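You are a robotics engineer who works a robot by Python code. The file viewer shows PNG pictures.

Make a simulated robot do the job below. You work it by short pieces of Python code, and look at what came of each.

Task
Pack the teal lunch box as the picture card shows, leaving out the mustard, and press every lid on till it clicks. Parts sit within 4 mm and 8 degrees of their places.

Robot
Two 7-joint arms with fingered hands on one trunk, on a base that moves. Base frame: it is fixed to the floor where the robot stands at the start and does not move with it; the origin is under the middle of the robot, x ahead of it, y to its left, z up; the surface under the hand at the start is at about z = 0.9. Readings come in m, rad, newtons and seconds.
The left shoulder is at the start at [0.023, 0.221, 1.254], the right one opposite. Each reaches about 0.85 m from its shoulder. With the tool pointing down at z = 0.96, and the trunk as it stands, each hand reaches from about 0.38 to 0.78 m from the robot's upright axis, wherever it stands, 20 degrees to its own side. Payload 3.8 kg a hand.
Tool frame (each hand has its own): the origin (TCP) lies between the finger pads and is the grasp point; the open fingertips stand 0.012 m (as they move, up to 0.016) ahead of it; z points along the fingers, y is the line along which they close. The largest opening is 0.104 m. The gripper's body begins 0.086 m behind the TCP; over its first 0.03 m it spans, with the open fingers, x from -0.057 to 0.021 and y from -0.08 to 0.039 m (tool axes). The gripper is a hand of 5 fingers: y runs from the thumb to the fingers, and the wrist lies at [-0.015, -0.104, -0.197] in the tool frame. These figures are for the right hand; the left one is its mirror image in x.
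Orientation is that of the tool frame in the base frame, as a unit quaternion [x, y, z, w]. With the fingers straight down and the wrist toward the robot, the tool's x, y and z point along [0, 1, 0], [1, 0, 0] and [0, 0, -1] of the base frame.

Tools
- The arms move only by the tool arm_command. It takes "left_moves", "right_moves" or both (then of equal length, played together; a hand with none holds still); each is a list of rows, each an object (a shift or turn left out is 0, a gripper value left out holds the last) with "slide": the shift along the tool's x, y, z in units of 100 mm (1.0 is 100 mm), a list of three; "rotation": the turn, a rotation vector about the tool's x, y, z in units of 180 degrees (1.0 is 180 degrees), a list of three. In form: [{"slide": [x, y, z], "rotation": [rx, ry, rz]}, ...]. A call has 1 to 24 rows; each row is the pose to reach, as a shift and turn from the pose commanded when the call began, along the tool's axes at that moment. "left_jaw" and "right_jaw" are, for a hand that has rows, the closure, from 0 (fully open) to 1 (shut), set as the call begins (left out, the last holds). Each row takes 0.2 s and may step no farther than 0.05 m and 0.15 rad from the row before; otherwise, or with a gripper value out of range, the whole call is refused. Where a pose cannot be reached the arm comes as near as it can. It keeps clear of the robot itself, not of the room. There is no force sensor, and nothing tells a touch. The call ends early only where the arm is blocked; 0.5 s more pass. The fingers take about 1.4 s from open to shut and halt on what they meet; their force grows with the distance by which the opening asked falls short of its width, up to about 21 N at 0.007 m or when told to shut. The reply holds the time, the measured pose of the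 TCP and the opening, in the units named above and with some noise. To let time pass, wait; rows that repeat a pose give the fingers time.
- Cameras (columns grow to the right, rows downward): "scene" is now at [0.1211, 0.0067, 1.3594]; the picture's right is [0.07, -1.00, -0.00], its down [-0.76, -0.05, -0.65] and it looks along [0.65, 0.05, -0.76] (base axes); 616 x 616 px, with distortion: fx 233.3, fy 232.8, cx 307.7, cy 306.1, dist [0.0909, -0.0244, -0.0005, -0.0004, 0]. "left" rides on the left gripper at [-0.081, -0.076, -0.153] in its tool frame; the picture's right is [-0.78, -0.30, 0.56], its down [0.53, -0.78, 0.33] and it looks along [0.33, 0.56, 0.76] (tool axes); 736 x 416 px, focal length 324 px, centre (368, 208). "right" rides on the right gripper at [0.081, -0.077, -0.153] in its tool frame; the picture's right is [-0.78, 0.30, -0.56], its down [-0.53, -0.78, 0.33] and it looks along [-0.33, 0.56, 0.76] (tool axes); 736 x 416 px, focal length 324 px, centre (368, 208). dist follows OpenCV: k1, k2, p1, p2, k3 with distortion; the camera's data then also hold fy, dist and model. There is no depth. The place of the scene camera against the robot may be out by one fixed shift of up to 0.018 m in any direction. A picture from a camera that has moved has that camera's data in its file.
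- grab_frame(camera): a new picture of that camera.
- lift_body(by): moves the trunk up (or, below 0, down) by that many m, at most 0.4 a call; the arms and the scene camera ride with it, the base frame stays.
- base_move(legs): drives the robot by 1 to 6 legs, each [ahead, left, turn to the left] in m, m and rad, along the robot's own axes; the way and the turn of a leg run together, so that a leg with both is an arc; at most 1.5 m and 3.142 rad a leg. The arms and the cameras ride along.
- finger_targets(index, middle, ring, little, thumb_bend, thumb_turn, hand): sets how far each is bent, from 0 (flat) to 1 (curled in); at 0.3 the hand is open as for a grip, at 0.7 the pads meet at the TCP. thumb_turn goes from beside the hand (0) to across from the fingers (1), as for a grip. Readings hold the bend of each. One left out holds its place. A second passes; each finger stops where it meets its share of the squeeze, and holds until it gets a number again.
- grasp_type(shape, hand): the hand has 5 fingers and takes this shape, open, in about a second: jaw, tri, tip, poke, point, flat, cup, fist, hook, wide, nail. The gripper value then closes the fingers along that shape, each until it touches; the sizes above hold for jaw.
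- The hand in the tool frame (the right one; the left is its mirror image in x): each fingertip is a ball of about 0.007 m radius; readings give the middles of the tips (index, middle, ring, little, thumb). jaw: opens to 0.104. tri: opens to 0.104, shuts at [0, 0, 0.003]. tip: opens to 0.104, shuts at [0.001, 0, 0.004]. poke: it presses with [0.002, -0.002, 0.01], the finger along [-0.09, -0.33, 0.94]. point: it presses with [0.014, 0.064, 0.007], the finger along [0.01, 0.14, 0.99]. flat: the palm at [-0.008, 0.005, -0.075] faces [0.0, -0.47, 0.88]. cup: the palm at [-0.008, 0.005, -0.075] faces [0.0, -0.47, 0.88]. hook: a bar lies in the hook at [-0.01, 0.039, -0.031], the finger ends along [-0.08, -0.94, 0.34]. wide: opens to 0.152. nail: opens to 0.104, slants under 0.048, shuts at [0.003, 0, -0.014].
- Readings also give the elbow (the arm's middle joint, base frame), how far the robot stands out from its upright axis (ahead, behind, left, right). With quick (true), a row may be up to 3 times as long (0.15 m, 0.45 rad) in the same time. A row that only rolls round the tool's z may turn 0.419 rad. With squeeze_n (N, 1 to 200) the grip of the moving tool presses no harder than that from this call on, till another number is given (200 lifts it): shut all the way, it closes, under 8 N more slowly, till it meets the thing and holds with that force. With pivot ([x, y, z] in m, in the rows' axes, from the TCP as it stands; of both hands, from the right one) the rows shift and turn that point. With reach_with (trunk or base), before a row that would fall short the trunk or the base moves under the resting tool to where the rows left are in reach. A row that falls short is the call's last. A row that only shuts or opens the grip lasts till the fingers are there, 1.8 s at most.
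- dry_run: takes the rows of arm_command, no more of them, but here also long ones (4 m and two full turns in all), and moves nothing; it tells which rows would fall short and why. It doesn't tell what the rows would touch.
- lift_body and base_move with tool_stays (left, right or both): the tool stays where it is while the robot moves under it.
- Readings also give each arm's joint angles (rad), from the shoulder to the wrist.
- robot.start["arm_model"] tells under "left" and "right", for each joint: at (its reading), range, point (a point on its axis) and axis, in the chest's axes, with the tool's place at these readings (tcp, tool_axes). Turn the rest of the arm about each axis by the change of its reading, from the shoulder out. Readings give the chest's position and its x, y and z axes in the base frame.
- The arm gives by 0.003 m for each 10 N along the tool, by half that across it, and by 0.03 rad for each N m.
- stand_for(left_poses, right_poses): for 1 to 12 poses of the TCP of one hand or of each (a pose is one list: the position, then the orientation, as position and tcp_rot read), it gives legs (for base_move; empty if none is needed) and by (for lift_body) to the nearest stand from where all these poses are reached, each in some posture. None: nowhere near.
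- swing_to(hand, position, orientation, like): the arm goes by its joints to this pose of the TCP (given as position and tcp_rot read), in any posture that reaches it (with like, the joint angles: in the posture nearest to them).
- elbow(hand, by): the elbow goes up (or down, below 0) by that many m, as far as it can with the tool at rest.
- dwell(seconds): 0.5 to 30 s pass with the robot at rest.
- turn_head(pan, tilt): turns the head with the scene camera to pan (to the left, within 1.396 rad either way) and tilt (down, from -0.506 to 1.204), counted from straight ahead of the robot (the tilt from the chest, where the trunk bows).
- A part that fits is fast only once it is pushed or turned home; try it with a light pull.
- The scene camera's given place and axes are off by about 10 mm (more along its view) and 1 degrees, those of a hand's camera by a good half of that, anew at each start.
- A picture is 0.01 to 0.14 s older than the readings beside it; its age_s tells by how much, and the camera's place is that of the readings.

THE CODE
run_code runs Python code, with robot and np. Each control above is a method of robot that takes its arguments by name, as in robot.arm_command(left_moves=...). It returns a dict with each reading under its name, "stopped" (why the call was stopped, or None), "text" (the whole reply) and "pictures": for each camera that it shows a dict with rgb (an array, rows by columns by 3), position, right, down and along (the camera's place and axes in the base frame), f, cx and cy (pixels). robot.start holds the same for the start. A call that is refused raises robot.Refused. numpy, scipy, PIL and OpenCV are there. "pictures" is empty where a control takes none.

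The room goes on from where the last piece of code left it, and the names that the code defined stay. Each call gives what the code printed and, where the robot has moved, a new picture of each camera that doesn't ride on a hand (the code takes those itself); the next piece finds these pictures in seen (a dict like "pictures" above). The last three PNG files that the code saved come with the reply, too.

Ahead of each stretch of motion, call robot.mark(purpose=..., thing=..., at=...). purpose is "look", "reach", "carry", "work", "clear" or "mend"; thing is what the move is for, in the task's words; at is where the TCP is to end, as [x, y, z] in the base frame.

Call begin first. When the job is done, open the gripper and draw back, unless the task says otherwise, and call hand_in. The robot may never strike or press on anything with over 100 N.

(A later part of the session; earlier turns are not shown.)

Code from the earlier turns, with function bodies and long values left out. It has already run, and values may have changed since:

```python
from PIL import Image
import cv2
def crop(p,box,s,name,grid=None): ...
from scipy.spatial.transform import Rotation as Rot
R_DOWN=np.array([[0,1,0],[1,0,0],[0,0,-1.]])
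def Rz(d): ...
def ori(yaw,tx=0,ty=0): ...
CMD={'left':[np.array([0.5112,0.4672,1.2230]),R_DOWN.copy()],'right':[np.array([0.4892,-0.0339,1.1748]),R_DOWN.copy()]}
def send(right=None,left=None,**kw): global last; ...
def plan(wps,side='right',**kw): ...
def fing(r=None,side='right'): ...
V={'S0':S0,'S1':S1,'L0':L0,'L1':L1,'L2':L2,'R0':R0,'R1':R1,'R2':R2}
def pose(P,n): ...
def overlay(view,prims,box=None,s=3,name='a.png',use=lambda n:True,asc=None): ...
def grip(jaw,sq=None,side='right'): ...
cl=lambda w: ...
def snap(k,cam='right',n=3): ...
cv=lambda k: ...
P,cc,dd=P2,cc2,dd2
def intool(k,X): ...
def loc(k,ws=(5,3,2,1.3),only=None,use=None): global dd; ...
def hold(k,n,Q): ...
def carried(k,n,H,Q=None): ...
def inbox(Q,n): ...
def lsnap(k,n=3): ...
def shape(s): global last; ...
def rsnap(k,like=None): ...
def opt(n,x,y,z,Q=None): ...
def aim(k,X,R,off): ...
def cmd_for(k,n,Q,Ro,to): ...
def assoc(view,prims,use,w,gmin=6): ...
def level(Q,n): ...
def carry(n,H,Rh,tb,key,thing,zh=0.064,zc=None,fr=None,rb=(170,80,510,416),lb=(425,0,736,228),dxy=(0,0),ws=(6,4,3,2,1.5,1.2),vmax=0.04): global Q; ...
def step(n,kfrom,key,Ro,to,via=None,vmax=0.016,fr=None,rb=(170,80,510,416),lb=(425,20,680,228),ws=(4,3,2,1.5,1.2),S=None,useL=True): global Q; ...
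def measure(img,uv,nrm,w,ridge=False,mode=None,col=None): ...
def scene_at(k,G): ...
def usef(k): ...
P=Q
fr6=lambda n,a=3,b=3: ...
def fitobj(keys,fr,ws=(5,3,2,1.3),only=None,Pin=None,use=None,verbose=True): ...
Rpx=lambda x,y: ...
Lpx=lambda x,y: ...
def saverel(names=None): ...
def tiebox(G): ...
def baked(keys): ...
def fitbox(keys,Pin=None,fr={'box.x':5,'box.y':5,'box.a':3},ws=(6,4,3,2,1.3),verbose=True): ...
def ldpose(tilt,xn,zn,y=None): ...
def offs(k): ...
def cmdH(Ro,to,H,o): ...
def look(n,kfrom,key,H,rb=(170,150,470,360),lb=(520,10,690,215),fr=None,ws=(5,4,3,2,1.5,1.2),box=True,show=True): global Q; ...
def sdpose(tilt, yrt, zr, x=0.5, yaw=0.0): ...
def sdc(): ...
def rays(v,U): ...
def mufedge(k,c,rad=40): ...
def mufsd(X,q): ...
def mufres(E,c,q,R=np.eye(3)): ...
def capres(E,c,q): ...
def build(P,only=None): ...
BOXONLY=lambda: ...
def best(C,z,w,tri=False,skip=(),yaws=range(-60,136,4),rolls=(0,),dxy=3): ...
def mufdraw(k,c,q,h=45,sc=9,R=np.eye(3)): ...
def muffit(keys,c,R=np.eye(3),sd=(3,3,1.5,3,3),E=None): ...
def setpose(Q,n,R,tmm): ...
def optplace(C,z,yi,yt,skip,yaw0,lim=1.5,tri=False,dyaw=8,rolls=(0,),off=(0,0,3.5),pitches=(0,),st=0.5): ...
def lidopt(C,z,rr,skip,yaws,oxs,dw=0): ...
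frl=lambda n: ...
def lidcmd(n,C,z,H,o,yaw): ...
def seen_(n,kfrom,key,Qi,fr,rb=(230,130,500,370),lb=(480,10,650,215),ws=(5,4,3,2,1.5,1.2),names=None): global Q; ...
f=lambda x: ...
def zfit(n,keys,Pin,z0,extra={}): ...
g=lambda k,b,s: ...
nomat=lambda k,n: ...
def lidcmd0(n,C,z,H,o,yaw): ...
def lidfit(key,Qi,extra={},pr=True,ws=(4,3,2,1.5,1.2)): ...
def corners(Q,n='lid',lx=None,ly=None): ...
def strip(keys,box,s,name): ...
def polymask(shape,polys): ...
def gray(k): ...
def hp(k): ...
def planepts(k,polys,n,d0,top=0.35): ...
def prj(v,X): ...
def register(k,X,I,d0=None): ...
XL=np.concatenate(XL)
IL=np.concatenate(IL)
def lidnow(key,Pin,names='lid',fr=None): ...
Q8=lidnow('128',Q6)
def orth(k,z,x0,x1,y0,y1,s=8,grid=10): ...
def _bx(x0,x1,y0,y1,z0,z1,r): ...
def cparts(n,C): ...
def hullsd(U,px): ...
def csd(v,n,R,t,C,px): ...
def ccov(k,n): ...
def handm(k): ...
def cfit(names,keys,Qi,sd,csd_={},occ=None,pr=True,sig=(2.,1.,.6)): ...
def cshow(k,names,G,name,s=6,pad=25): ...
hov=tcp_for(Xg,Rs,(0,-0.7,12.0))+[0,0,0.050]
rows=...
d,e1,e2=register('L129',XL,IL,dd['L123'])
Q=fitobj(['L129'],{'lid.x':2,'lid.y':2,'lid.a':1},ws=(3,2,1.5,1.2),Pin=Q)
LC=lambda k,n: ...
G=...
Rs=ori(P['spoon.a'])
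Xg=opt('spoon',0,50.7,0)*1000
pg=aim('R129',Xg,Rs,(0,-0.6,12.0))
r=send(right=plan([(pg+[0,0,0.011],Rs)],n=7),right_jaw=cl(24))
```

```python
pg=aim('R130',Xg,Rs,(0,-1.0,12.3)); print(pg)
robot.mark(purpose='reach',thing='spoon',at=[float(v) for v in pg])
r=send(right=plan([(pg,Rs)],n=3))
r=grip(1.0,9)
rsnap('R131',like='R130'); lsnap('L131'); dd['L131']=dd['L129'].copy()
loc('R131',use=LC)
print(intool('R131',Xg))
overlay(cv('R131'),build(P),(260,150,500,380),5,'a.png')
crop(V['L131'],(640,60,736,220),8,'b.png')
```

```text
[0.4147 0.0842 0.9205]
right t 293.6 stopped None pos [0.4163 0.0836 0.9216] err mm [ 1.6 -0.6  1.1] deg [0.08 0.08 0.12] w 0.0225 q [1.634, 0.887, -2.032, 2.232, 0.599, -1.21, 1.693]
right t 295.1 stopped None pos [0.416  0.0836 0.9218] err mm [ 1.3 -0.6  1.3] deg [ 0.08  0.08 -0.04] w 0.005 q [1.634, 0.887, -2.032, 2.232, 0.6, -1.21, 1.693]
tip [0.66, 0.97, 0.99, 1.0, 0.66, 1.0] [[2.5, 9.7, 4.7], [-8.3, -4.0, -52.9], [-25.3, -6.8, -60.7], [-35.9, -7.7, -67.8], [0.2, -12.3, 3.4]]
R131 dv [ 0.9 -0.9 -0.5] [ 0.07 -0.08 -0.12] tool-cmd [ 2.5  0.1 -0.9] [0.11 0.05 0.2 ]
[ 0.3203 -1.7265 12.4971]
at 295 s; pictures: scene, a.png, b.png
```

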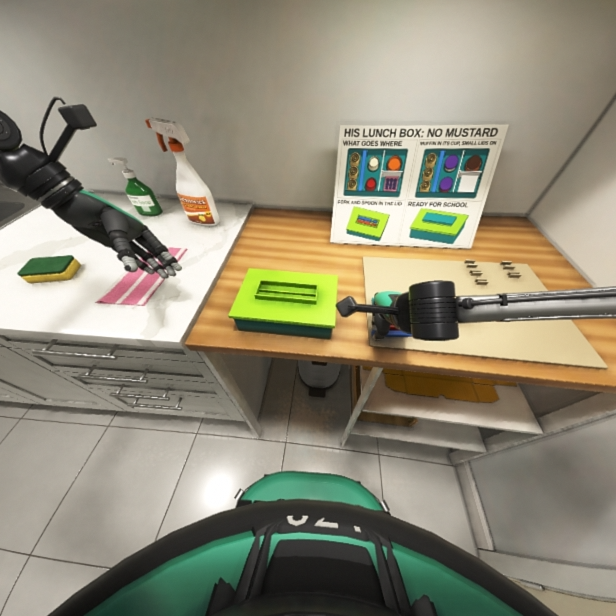

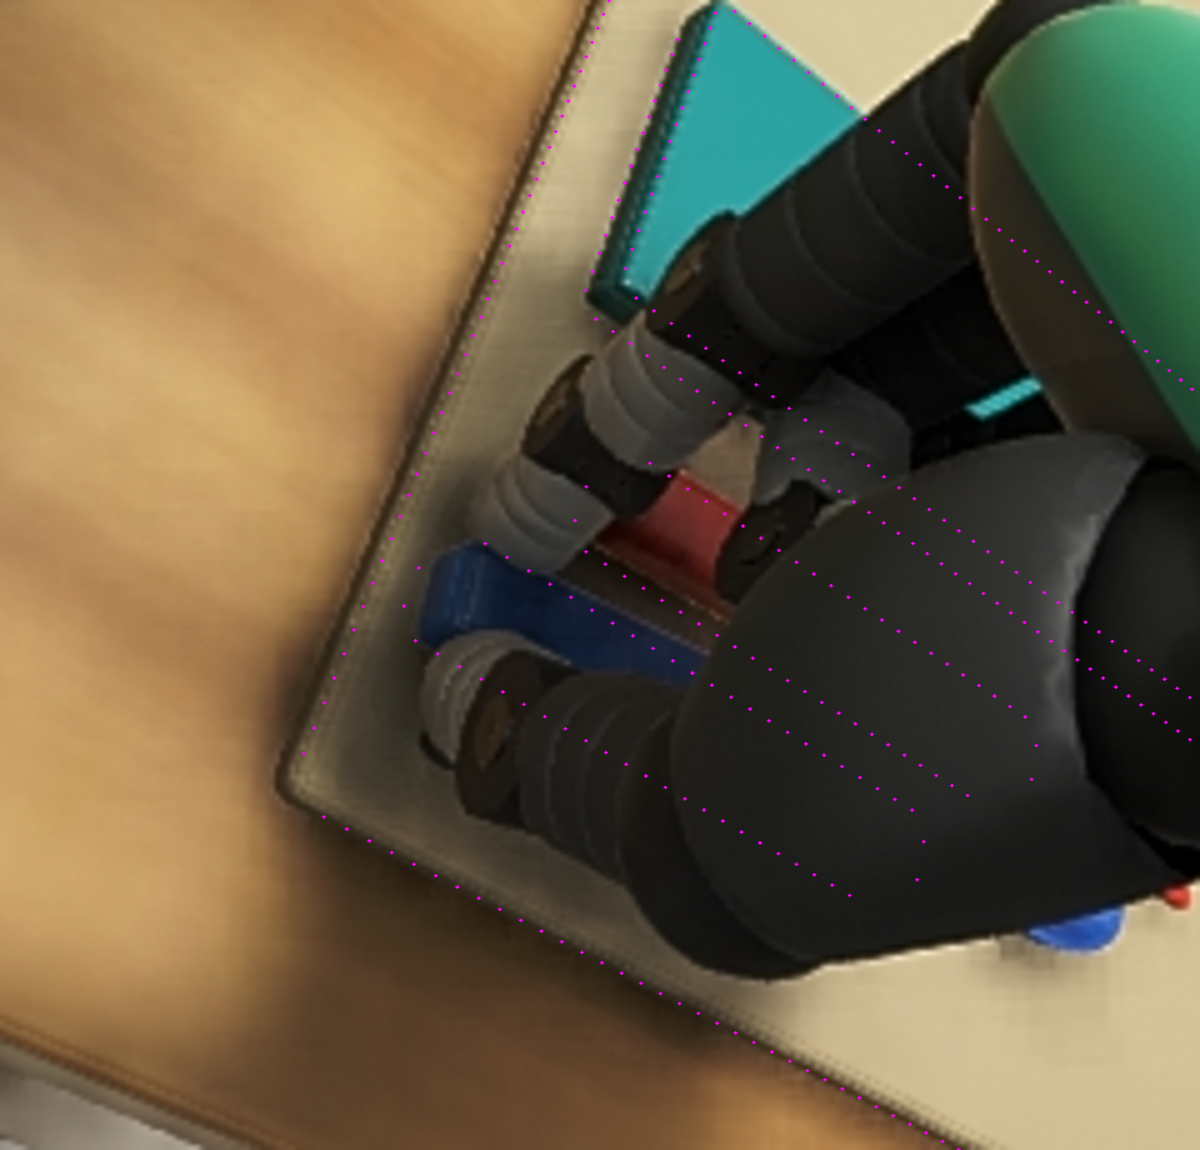

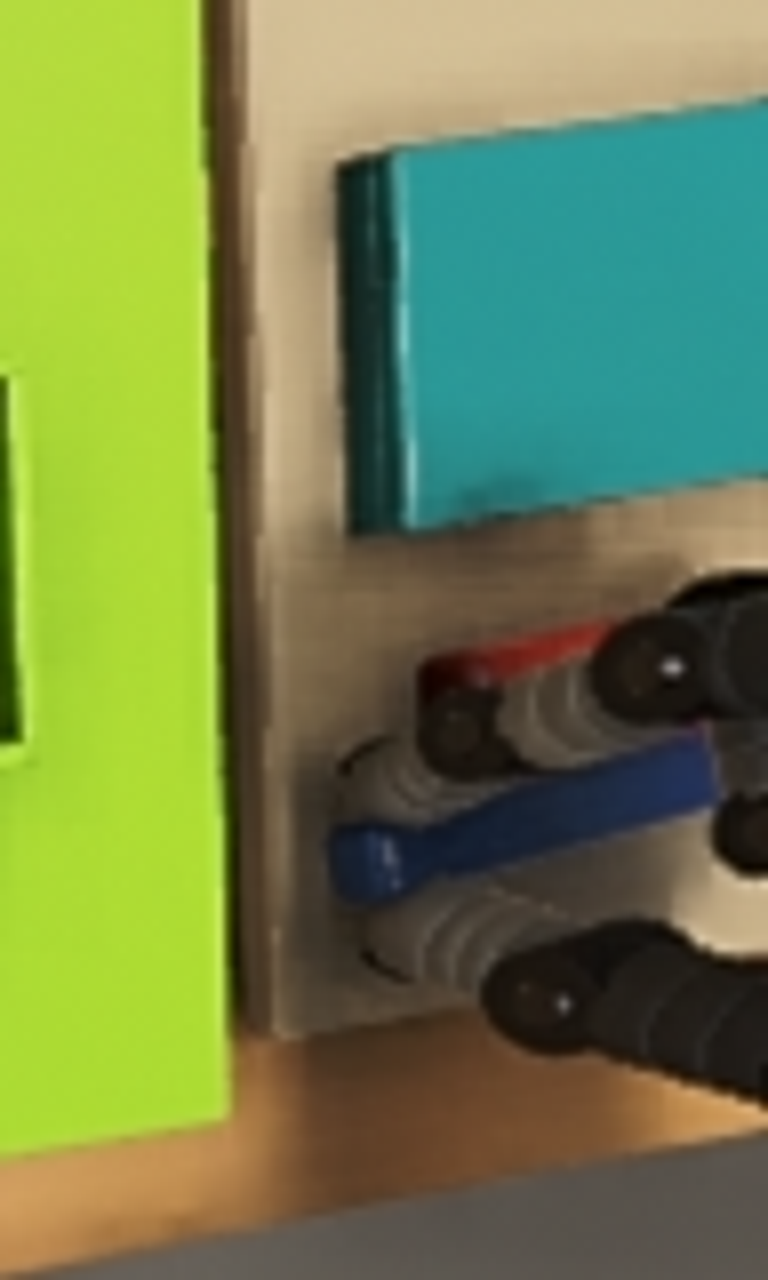

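```python
def ccov(k,n):
    a=(V[k]['rgb'].astype(float)/255)+.008; s_=a.sum(2)
    if n=='spoon': c=(a[...,2]-a[...,0])/s_; c2=(a[...,2]-a[...,1])/s_; return np.clip(np.minimum((c+.02)/.30,(c2+.03)/.18),0,1)
    c=(a[...,0]-a[...,1])/s_; return np.clip((c-.10)/.32,0,1)
def handm(k):
    rgb=cv2.GaussianBlur(V[k]['rgb'],(0,0),.7); hsv=cv2.cvtColor(rgb,cv2.COLOR_RGB2HSV).astype(int); h,s_,v_=hsv[...,0],hsv[...,1],hsv[...,2]
    col=(s_>120)&((h<8)|(h>170)|((h>100)&(h<125)))&(v_>22)
    m=((((s_<62)&(v_<150))|((h>66)&(h<84)&(s_>70))|(v_<45))&~col).astype(np.uint8); m=cv2.morphologyEx(m,cv2.MORPH_OPEN,np.ones((4,4),np.uint8))
    return cv2.dilate(cv2.morphologyEx(m,cv2.MORPH_CLOSE,np.ones((5,5),np.uint8)),np.ones((5,5),np.uint8))>0
def grip_frame(n,y):  # unused helper placeholder
    return opt(n,0,y,0)
G=dict(P); G['spoon.a']+=3; G['spoon.x']+=2.5
G,_=cfit(['spoon'],['R131','L131'],G,{'spoon.x':4,'spoon.y':1,'spoon.z':3,'spoon.a':4,'spoon.rx':3,'spoon.ry':3},sig=(1,.6))
a=cshow('R131',['spoon','fork'],G,'a.png'); b=cshow('L131',['spoon','fork'],G,'b.png',s=10)
snap('S131','scene'); crop(V['S131'],(350,280,470,360),10,'c.png')
```

```text
rms 0.45 364 {'spoon.x': (np.float64(417.8), 0.3), 'spoon.y': (np.float64(33.7), 0.2), 'spoon.z': (np.float64(908.6), 0.3), 'spoon.a': (np.float64(3.5), 0.1), 'spoon.rx': (np.float64(1.4), 0.2), 'spoon.ry': (np.float64(2.9), 3.0)} {}
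at 295 s; pictures: a.png, b.png, c.png
```

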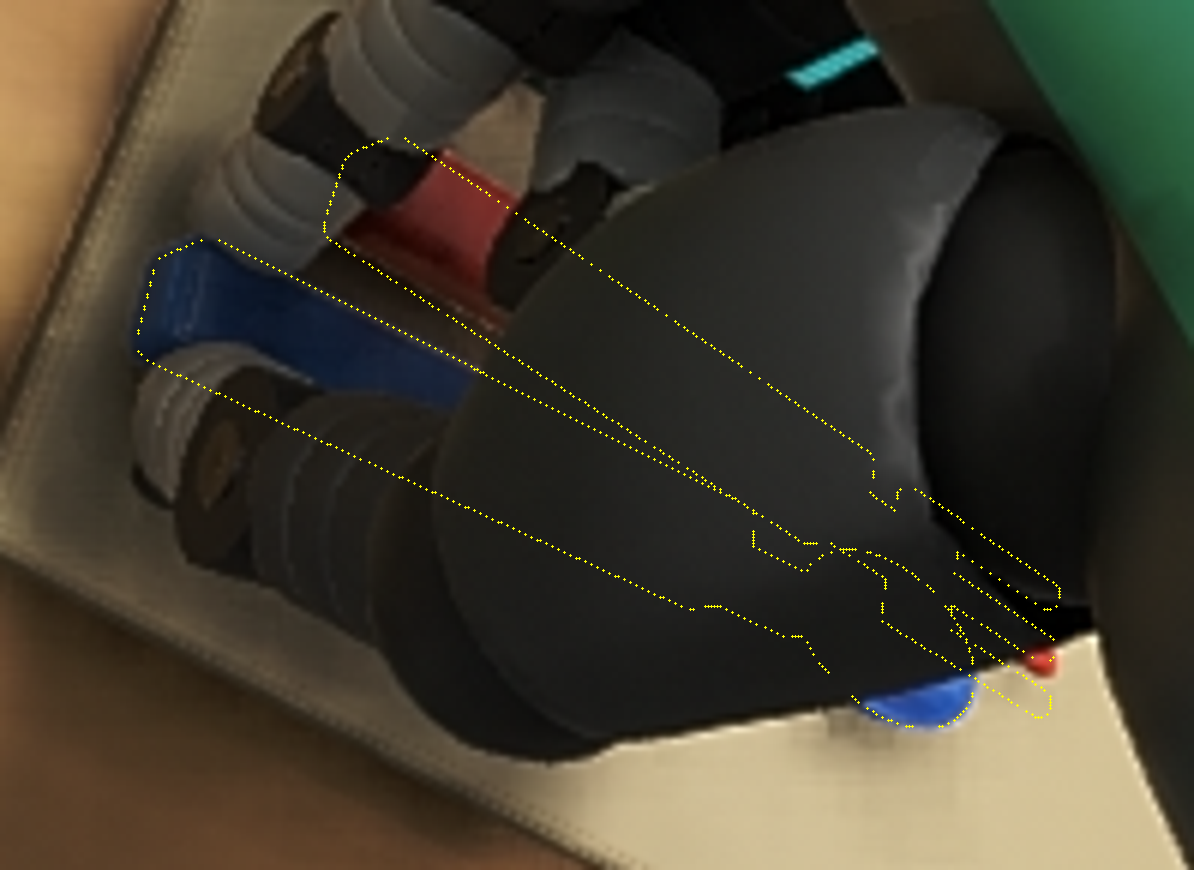

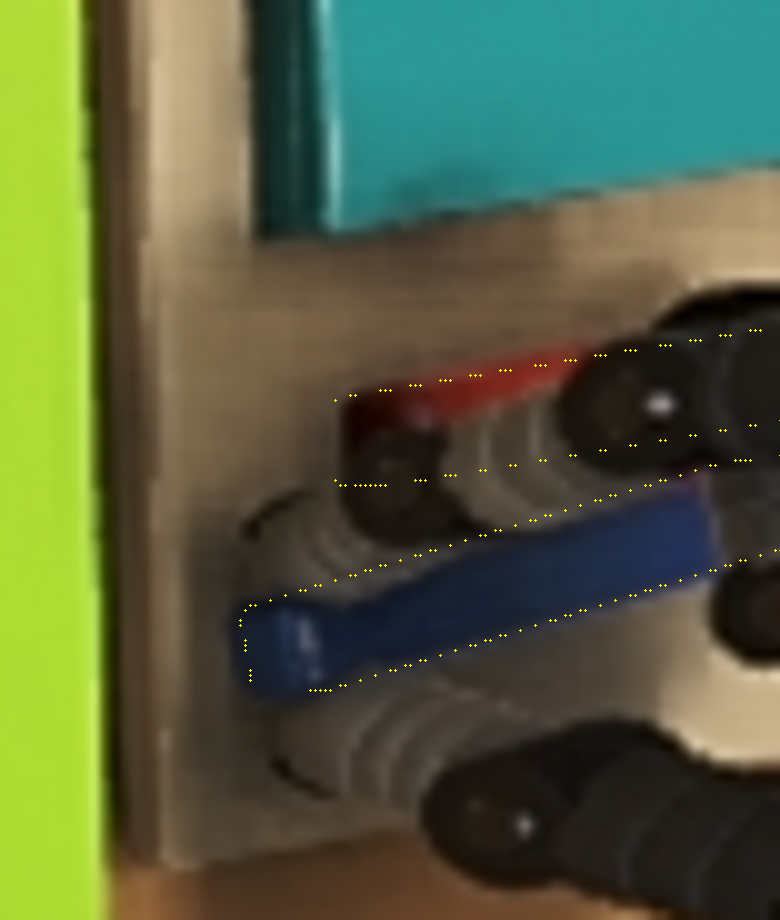

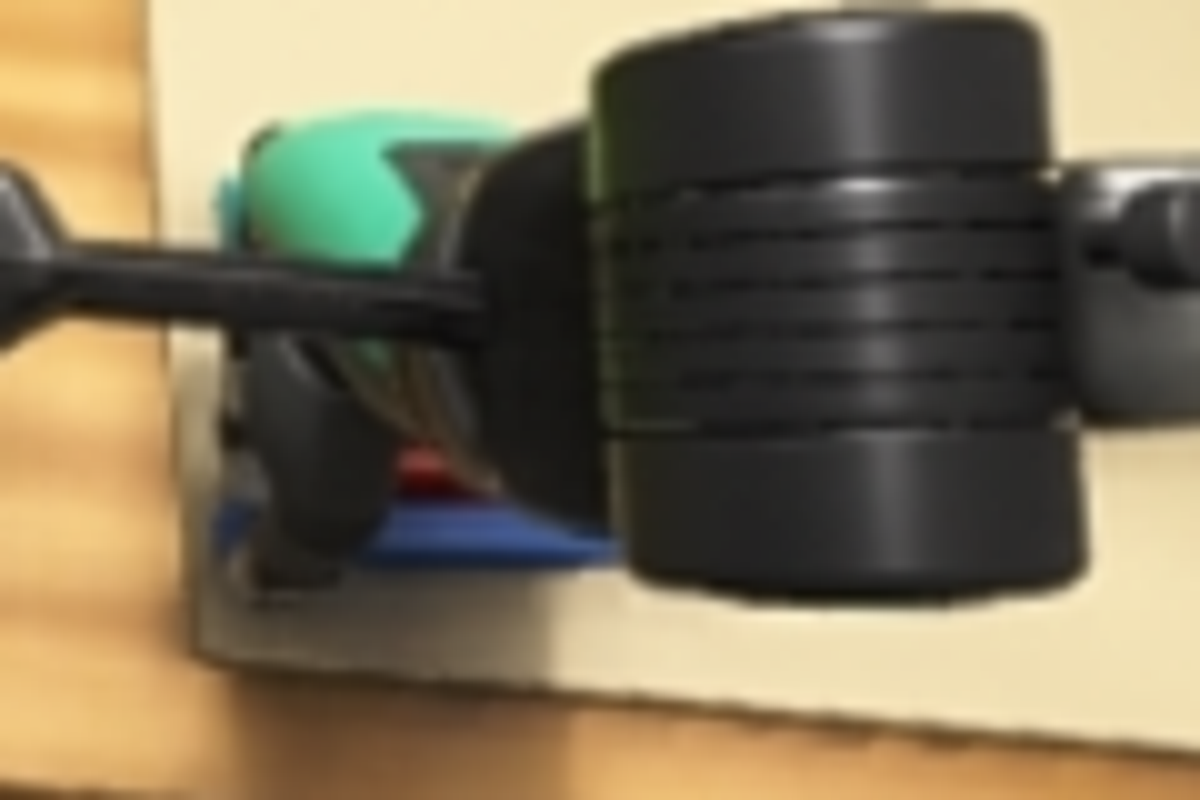

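```python
Gs=G; H=hold('R131','spoon',Gs)
p0=CMD['right'][0].copy()
robot.mark(purpose='carry',thing='spoon',at=[0.492,0.335,0.988])
r=send(right=[(p0+[0,0,d/1000],Rz(-a_)@Rs) for d,a_ in ((3,.3),(9,1),(17,2),(25,3),(30,3.5))]); fing(r)
rsnap('R132',like='R131'); lsnap('L132'); dd['L132']=dd['L129'].copy()
loc('R132',use=LC)
Gc=carried('R132','spoon',H,Gs); print({k:round(v,1) for k,v in Gc.items() if k.startswith('spoon')})
cshow('R132',['spoon','fork'],Gc,'a.png'); cshow('L132',['spoon','fork'],Gc,'b.png',s=10)
snap('S132','scene'); crop(V['S132'],(350,280,470,360),10,'c.png')
```

```text
right t 296.5 stopped None pos [0.4148 0.083  0.95  ] err mm [ 0.1 -1.2 -0.5] deg [0.09 0.08 0.05] w 0.0043 q [1.674, 0.899, -1.976, 2.272, 0.682, -1.293, 1.703]
tip [0.66, 1.0, 1.0, 1.0, 0.67, 1.0] [[2.1, 9.8, 4.7], [-7.5, -2.9, -59.4], [-25.0, -4.6, -65.6], [-36.5, -5.7, -71.4], [0.5, -12.9, 2.4]]
R132 dv [ 0.2 -1.7 -0.4] [ 0.02  0.02 -0.02] tool-cmd [ 0.7  0.1 -0.8] [ 0.29 -0.11 -0.01]
{'spoon.x': np.float64(412.7), 'spoon.y': np.float64(33.9), 'spoon.z': np.float64(938.6), 'spoon.a': np.float64(-0.2), 'spoon.rx': np.float64(1.6), 'spoon.ry': np.float64(2.8)}
at 297 s; pictures: scene, a.png, b.png, c.png
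```

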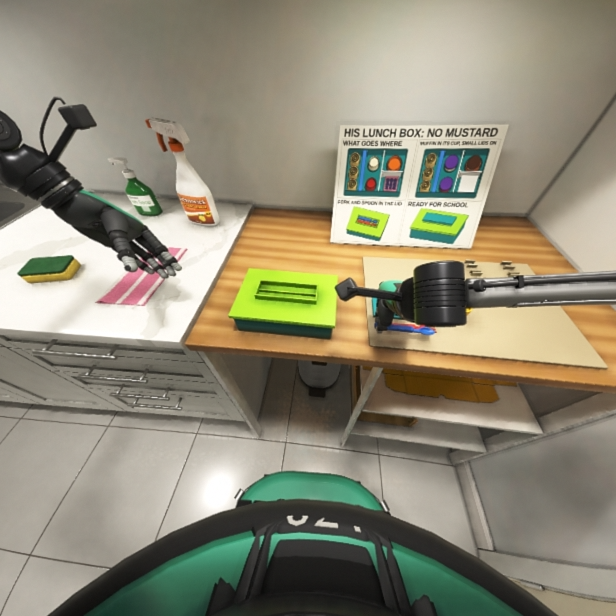

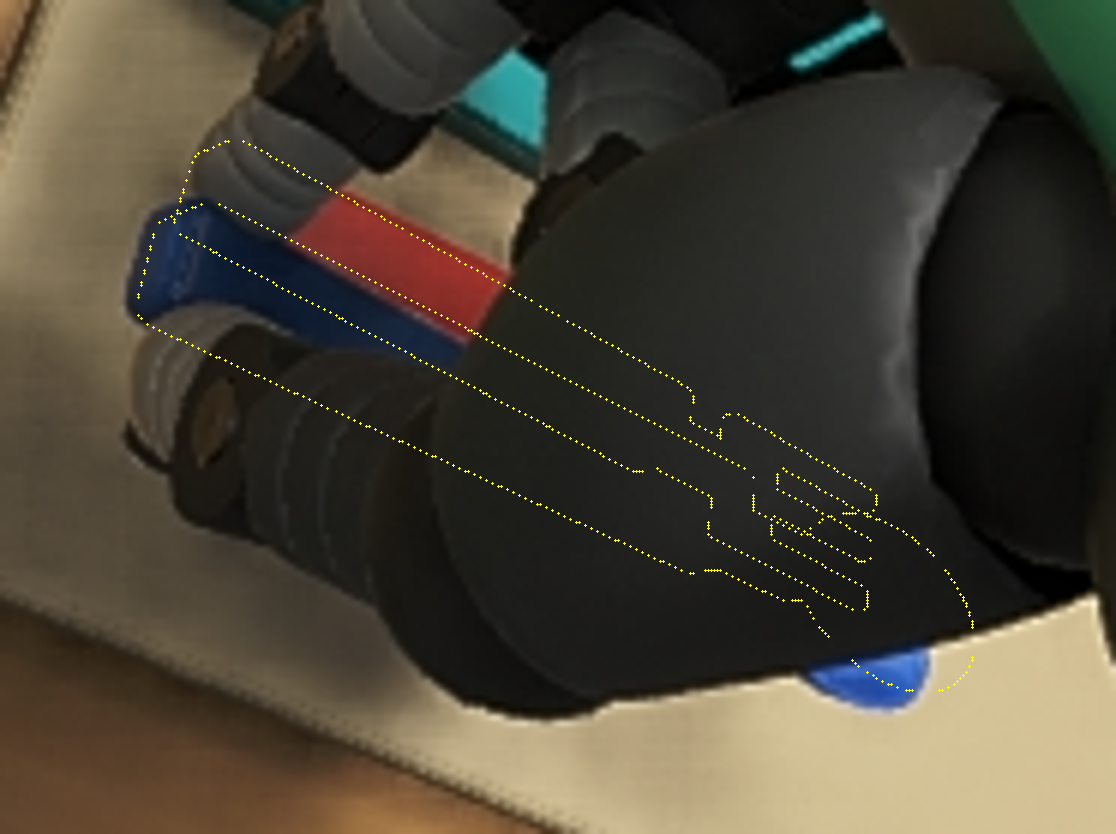

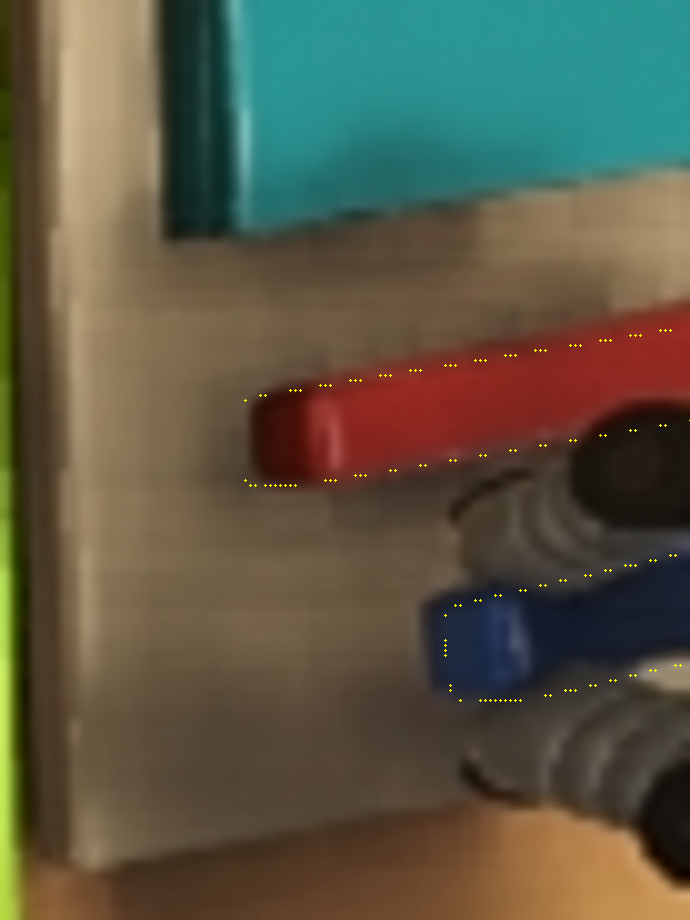

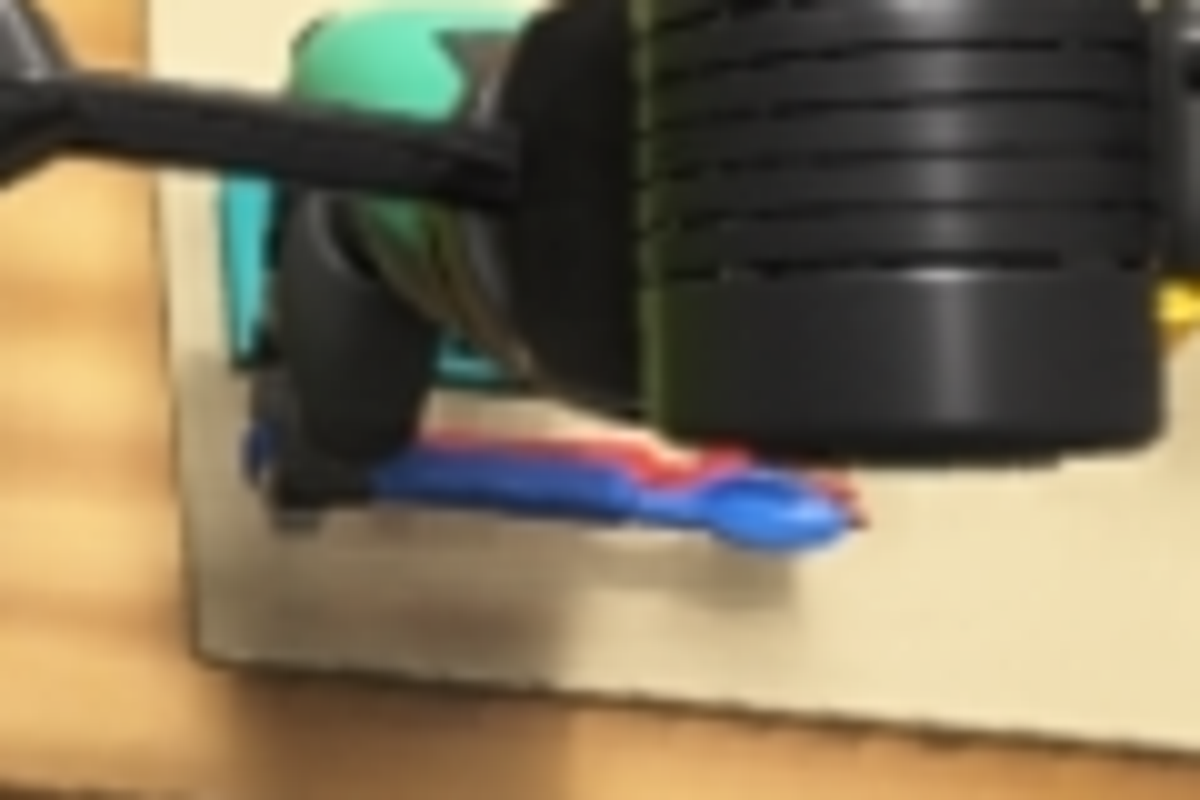

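```python
def prj(v,X):
    d=X-v['position']; z=d@v['along']; x=(d@v['right'])/z; y=(d@v['down'])/z
    D=v.get('dist')
    if D is not None and np.any(D):
        k1,k2,p1_,p2_,k3=D; r2=x*x+y*y; f_=1+k1*r2+k2*r2**2+k3*r2**3
        x,y=x*f_+2*p1_*x*y+p2_*(r2+2*x*x),y*f_+p1_*(r2+2*y*y)+2*p2_*x*y
    return np.c_[v['cx']+v['f']*x,v['cy']+(v.get('fy') or v['f'])*y]
loc('S132',use=lambda k,n:n.split('/')[0] in ('lid','mat'))
G=dict(Gc); G['spoon.rx']+=4; G['spoon.z']-=3.5
f6=lambda n,p=3,a=4,y=1.5,ry=3:{n+'.x':p,n+'.y':y,n+'.z':p,n+'.a':a,n+'.rx':a,n+'.ry':ry}
G,_=cfit(['spoon'],['R132','L132','S132'],G,f6('spoon'),sig=(1.5,1,.6))
print(intool('R132',opt('spoon',0,50.7,0,G)*1000),intool('R132',opt('spoon',0,-46,0,G)*1000))
cshow('R132',['spoon'],G,'a.png'); cshow('S132',['spoon'],G,'b.png',s=12)
rsnap('R132b',like='R132'); strip(['R132','R132b'],(430,360,520,400),8,'c.png')
```

```text
S132 dv [ 0.4 -0.5 -1. ] [ 0.06  0.08 -0.06] tool-cmd  
rms 0.56 784 {'spoon.x': (np.float64(413.8), 0.2), 'spoon.y': (np.float64(33.7), 0.2), 'spoon.z': (np.float64(935.6), 0.3), 'spoon.a': (np.float64(-2.8), 0.2), 'spoon.rx': (np.float64(4.4), 0.2), 'spoon.ry': (np.float64(-18.9), 1.8)} {}
[-0.1952 -0.4109 10.5118] [-96.3537   7.4959  16.9865]
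at 297 s; pictures: a.png, b.png, c.png
```

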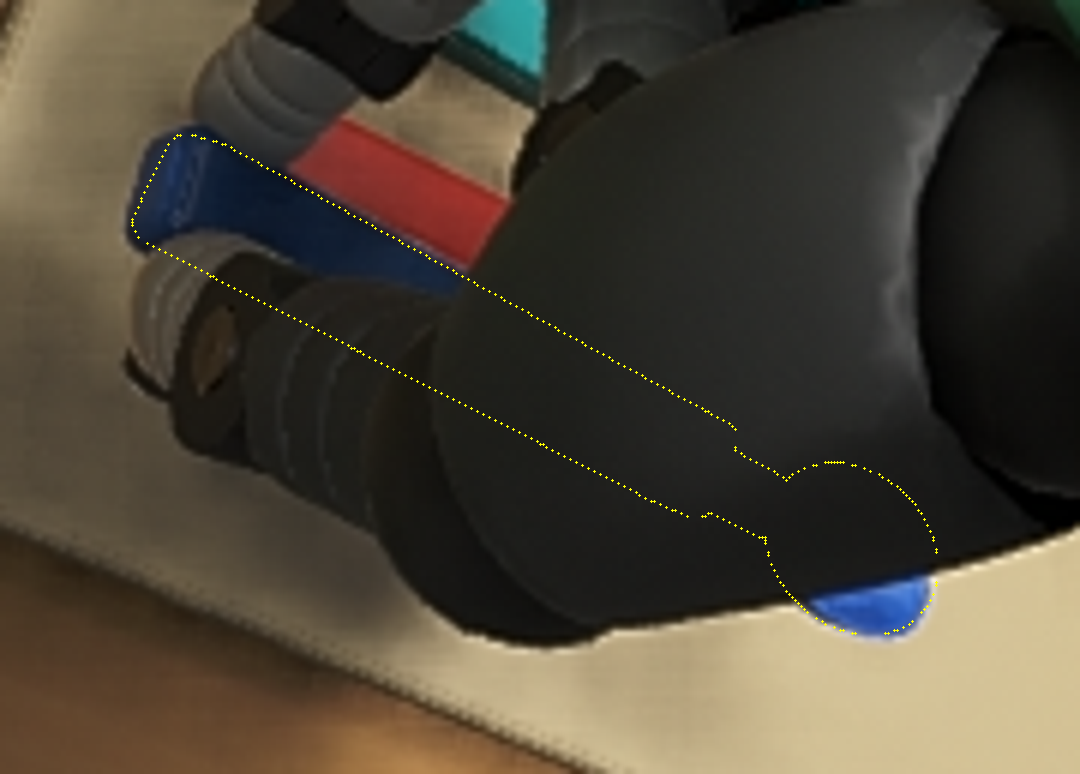

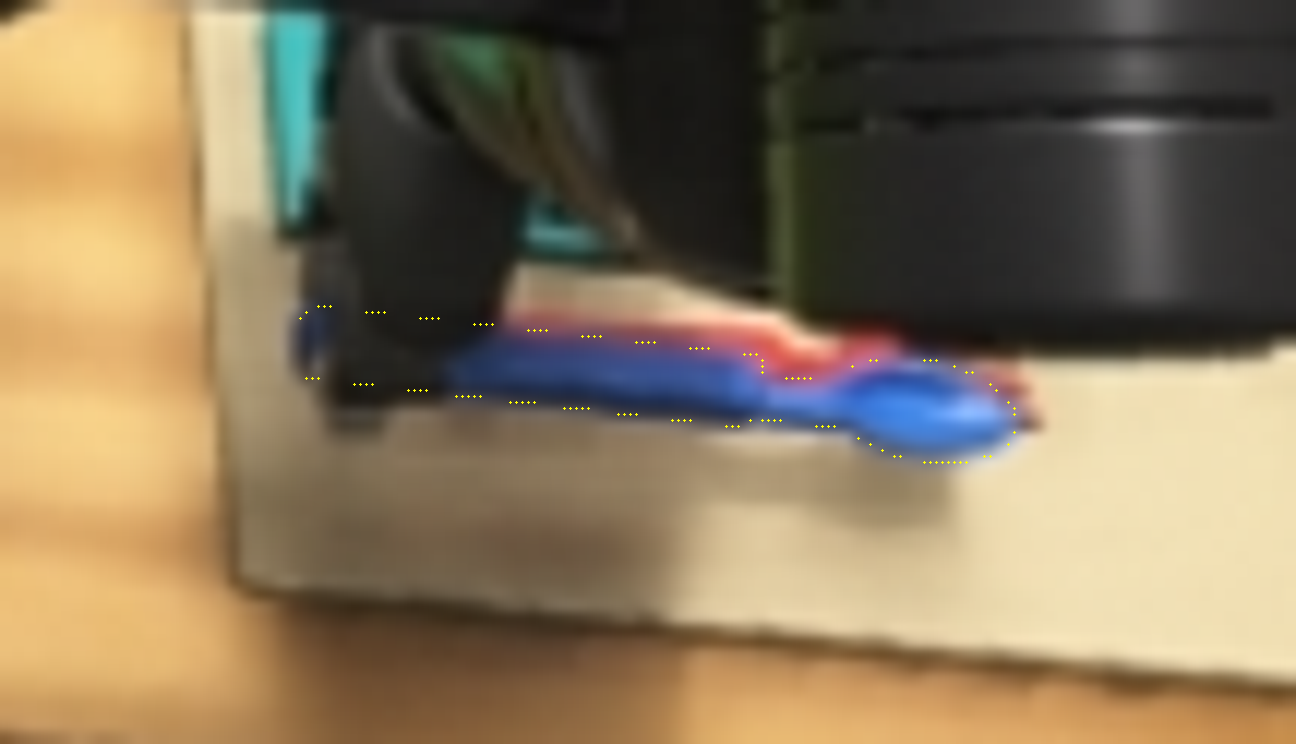

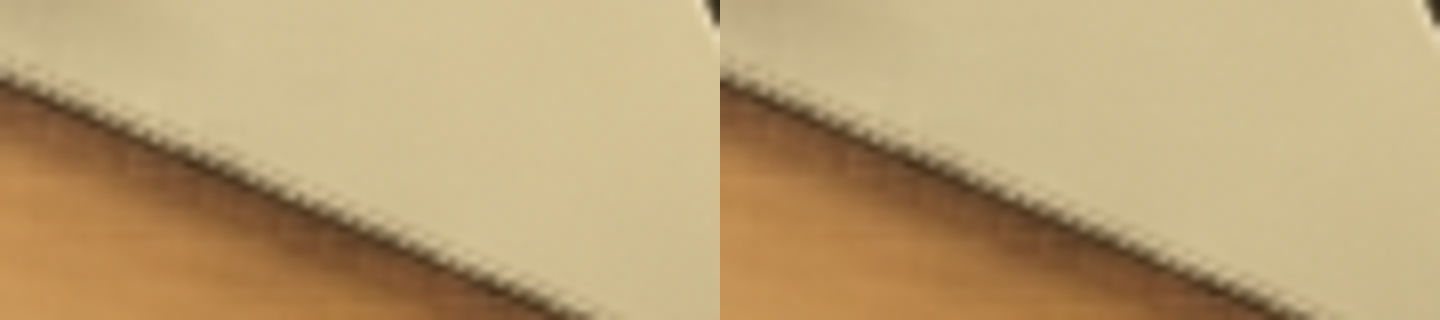

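```python
G,_=cfit(['spoon'],['R132','L132','S132'],{**G,'spoon.ry':0.},f6('spoon',ry=.7),sig=(1,.6))
Gs=G; H=hold('R132','spoon',Gs); o=offs('R132')
def Rxyz(rx,ry,a): return Rot.from_euler('xyz',[rx,ry,a],degrees=True).as_matrix()
def inlid(Q,n,y=0,z=0,x=0):
    R,t=pose(P,'lid'); v=R.T@(opt(n,x,y,z,Q)-t)*1000; v[2]-=P['lid.h']; return v.round(1)
Rl=Rxyz(Gs['spoon.rx'],Gs['spoon.ry'],P['lid.a'])
to=opt('lid',11.6,0,P['lid.h']+14+15)
pt,Rt=cmdH(Rl,to,H,(np.array([.0005,0,-.0005]),np.eye(3))); print(pt,np.degrees(Rot.from_matrix(Rt@R_DOWN.T).as_rotvec()))
yaw=np.degrees(Rot.from_matrix(Rt@R_DOWN.T).as_rotvec())[2]; Rt=ori(yaw)
p0,R0=CMD['right']
robot.mark(purpose='carry',thing='spoon',at=[float(v) for v in pt-[0,0,.019]])
rows=plan([(np.array([0.425,0.11,1.018]),R0),(np.array([pt[0]-.005,pt[1]-.03,1.018]),Rt),(pt,Rt)],vmax=0.03,blend=[0.04,0.03]); print(len(rows))
r=send(right=rows); fing(r)
LL=lambda k,n:n.split('/')[0]=='lid'
def views(key,like):
    rsnap('R'+key,like='R'+like); lsnap('L'+key); dd['L'+key]=dd['L129'].copy()
views('133','132'); loc('R133',use=LL)
Gc=carried('R133','spoon',H,Gs)
cshow('R133',['spoon'],Gc,'a.png'); cshow('L133',['spoon'],Gc,'b.png',s=8)
snap('S133','scene'); crop(V['S133'],(230,250,350,330),10,'c.png')
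```

```text
rms 0.53 783 {'spoon.x': (np.float64(412.1), 0.2), 'spoon.y': (np.float64(33.6), 0.2), 'spoon.z': (np.float64(934.4), 0.2), 'spoon.a': (np.float64(-1.2), 0.1), 'spoon.rx': (np.float64(4.4), 0.1), 'spoon.ry': (np.float64(-0.4), 1.1)} {}
[0.4943 0.3349 1.0062] [ 0.29   -0.0988 -8.32  ]
13
right t 299.6 stopped None pos [0.4954 0.3352 1.0063] err mm [1.1 0.3 0.1] deg [-0.09 -0.07 -0.12] w 0.0044 q [1.665, -0.01, -1.758, 1.433, 0.99, -1.435, 1.686]
tip [0.67, 1.0, 1.0, 1.0, 0.67, 1.0] [[0.8, 9.0, 3.4], [-7.5, -2.9, -59.4], [-25.1, -3.9, -65.8], [-36.5, -5.7, -71.4], [1.7, -13.3, 2.9]]
R133 dv [-0.1 -1.9 -1.6] [-0.04 -0.01 -0.02] tool-cmd [ 0.6 -0.1 -1.4] [-0.11 -0.08 -0.11]
at 300 s; pictures: scene, a.png, b.png, c.png
```

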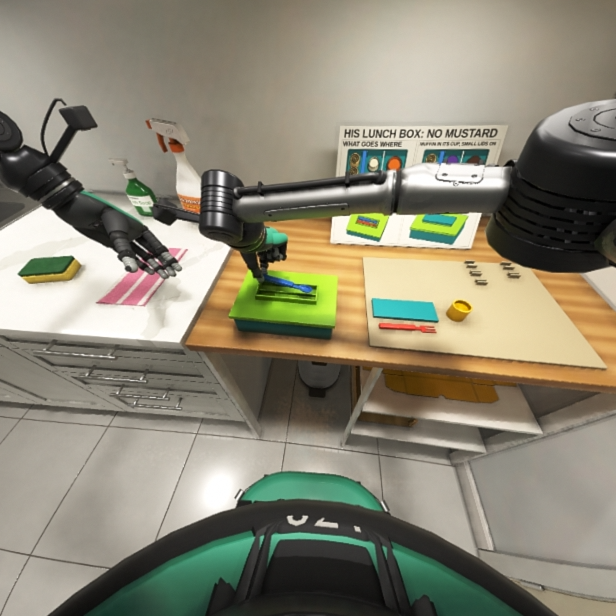

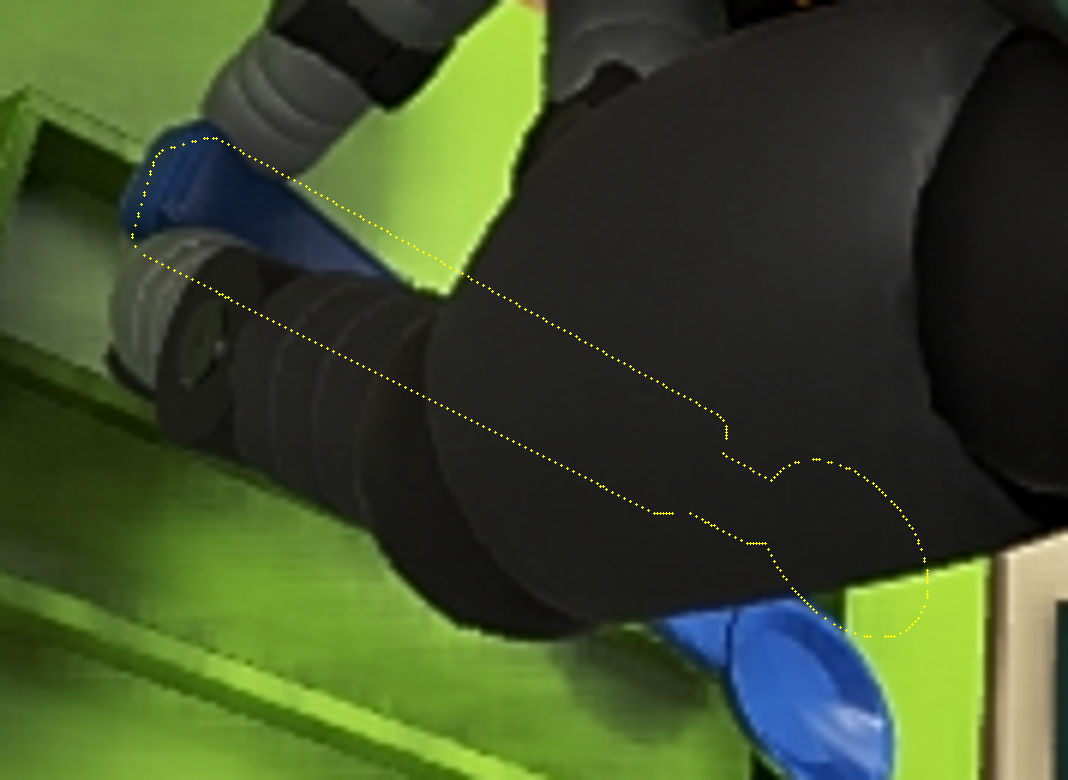

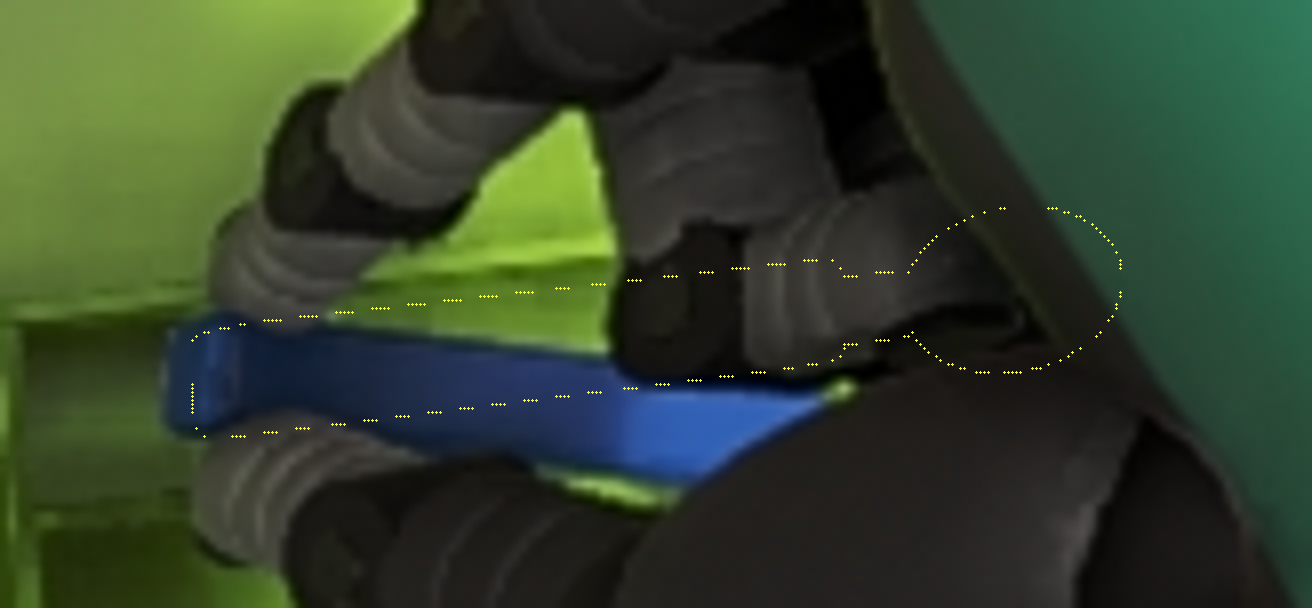

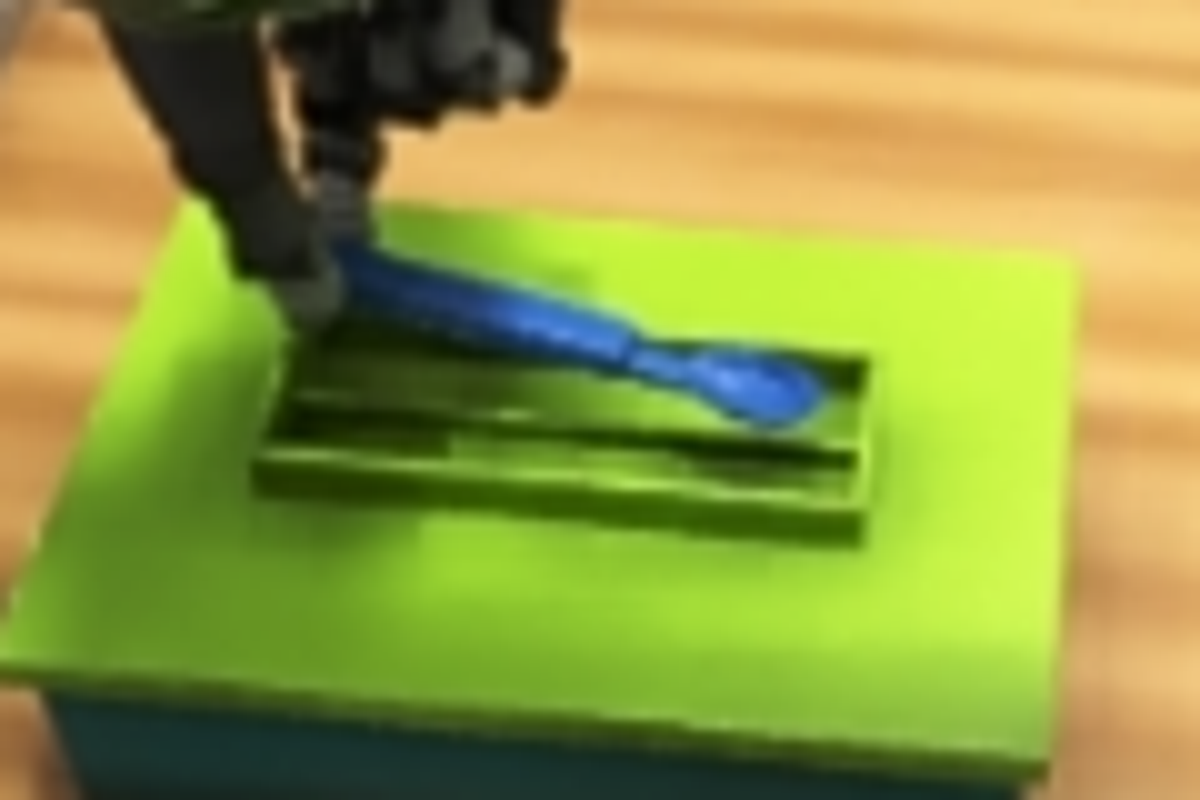

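```python
def pivot(Q,n,y,drx=0,da=0,z=5):
    R,t=pose(Q,n); c=opt(n,0,y,z,Q); R2=Rxyz(Q[n+'.rx']+drx,Q[n+'.ry'],Q[n+'.a']+da); return setpose(Q,n,R2,(c-R2@np.array([0,y,z])/1000)*1000)
G=pivot(Gc,'spoon',50,0,-12)
loc('S133',use=lambda k,n:n.split('/')[0] in ('lid','mat','cov'))
G,_=cfit(['spoon'],['R133','L133','S133'],G,f6('spoon',y=3,ry=1.5),sig=(2,1.2,.6))
print('pinch',inlid(G,'spoon',50),'centre',inlid(G,'spoon',0),'bowl',inlid(G,'spoon',-46)); print(intool('R133',opt('spoon',0,50.7,0,G)*1000))
cshow('R133',['spoon'],G,'a.png'); cshow('L133',['spoon'],G,'b.png',s=8); cshow('S133',['spoon'],G,'c.png',s=12);
```

```text
S133 dv [ 0.2 -0.1 -0.8] [ 0.06  0.09 -0.04] tool-cmd  
rms 0.56 1150 {'spoon.x': (np.float64(479.9), 0.1), 'spoon.y': (np.float64(287.6), 0.3), 'spoon.z': (np.float64(989.4), 0.3), 'spoon.a': (np.float64(-13.9), 0.2), 'spoon.rx': (np.float64(4.4), 0.2), 'spoon.ry': (np.float64(-0.4), 1.1)} {}
pinch [10.8 51.7 31.9] centre [ 1.8  2.7 28. ] bowl [ -6.4 -42.4  24.5]
[ 1.472  -3.1425 11.4475]
at 300 s; pictures: a.png, b.png, c.png
```

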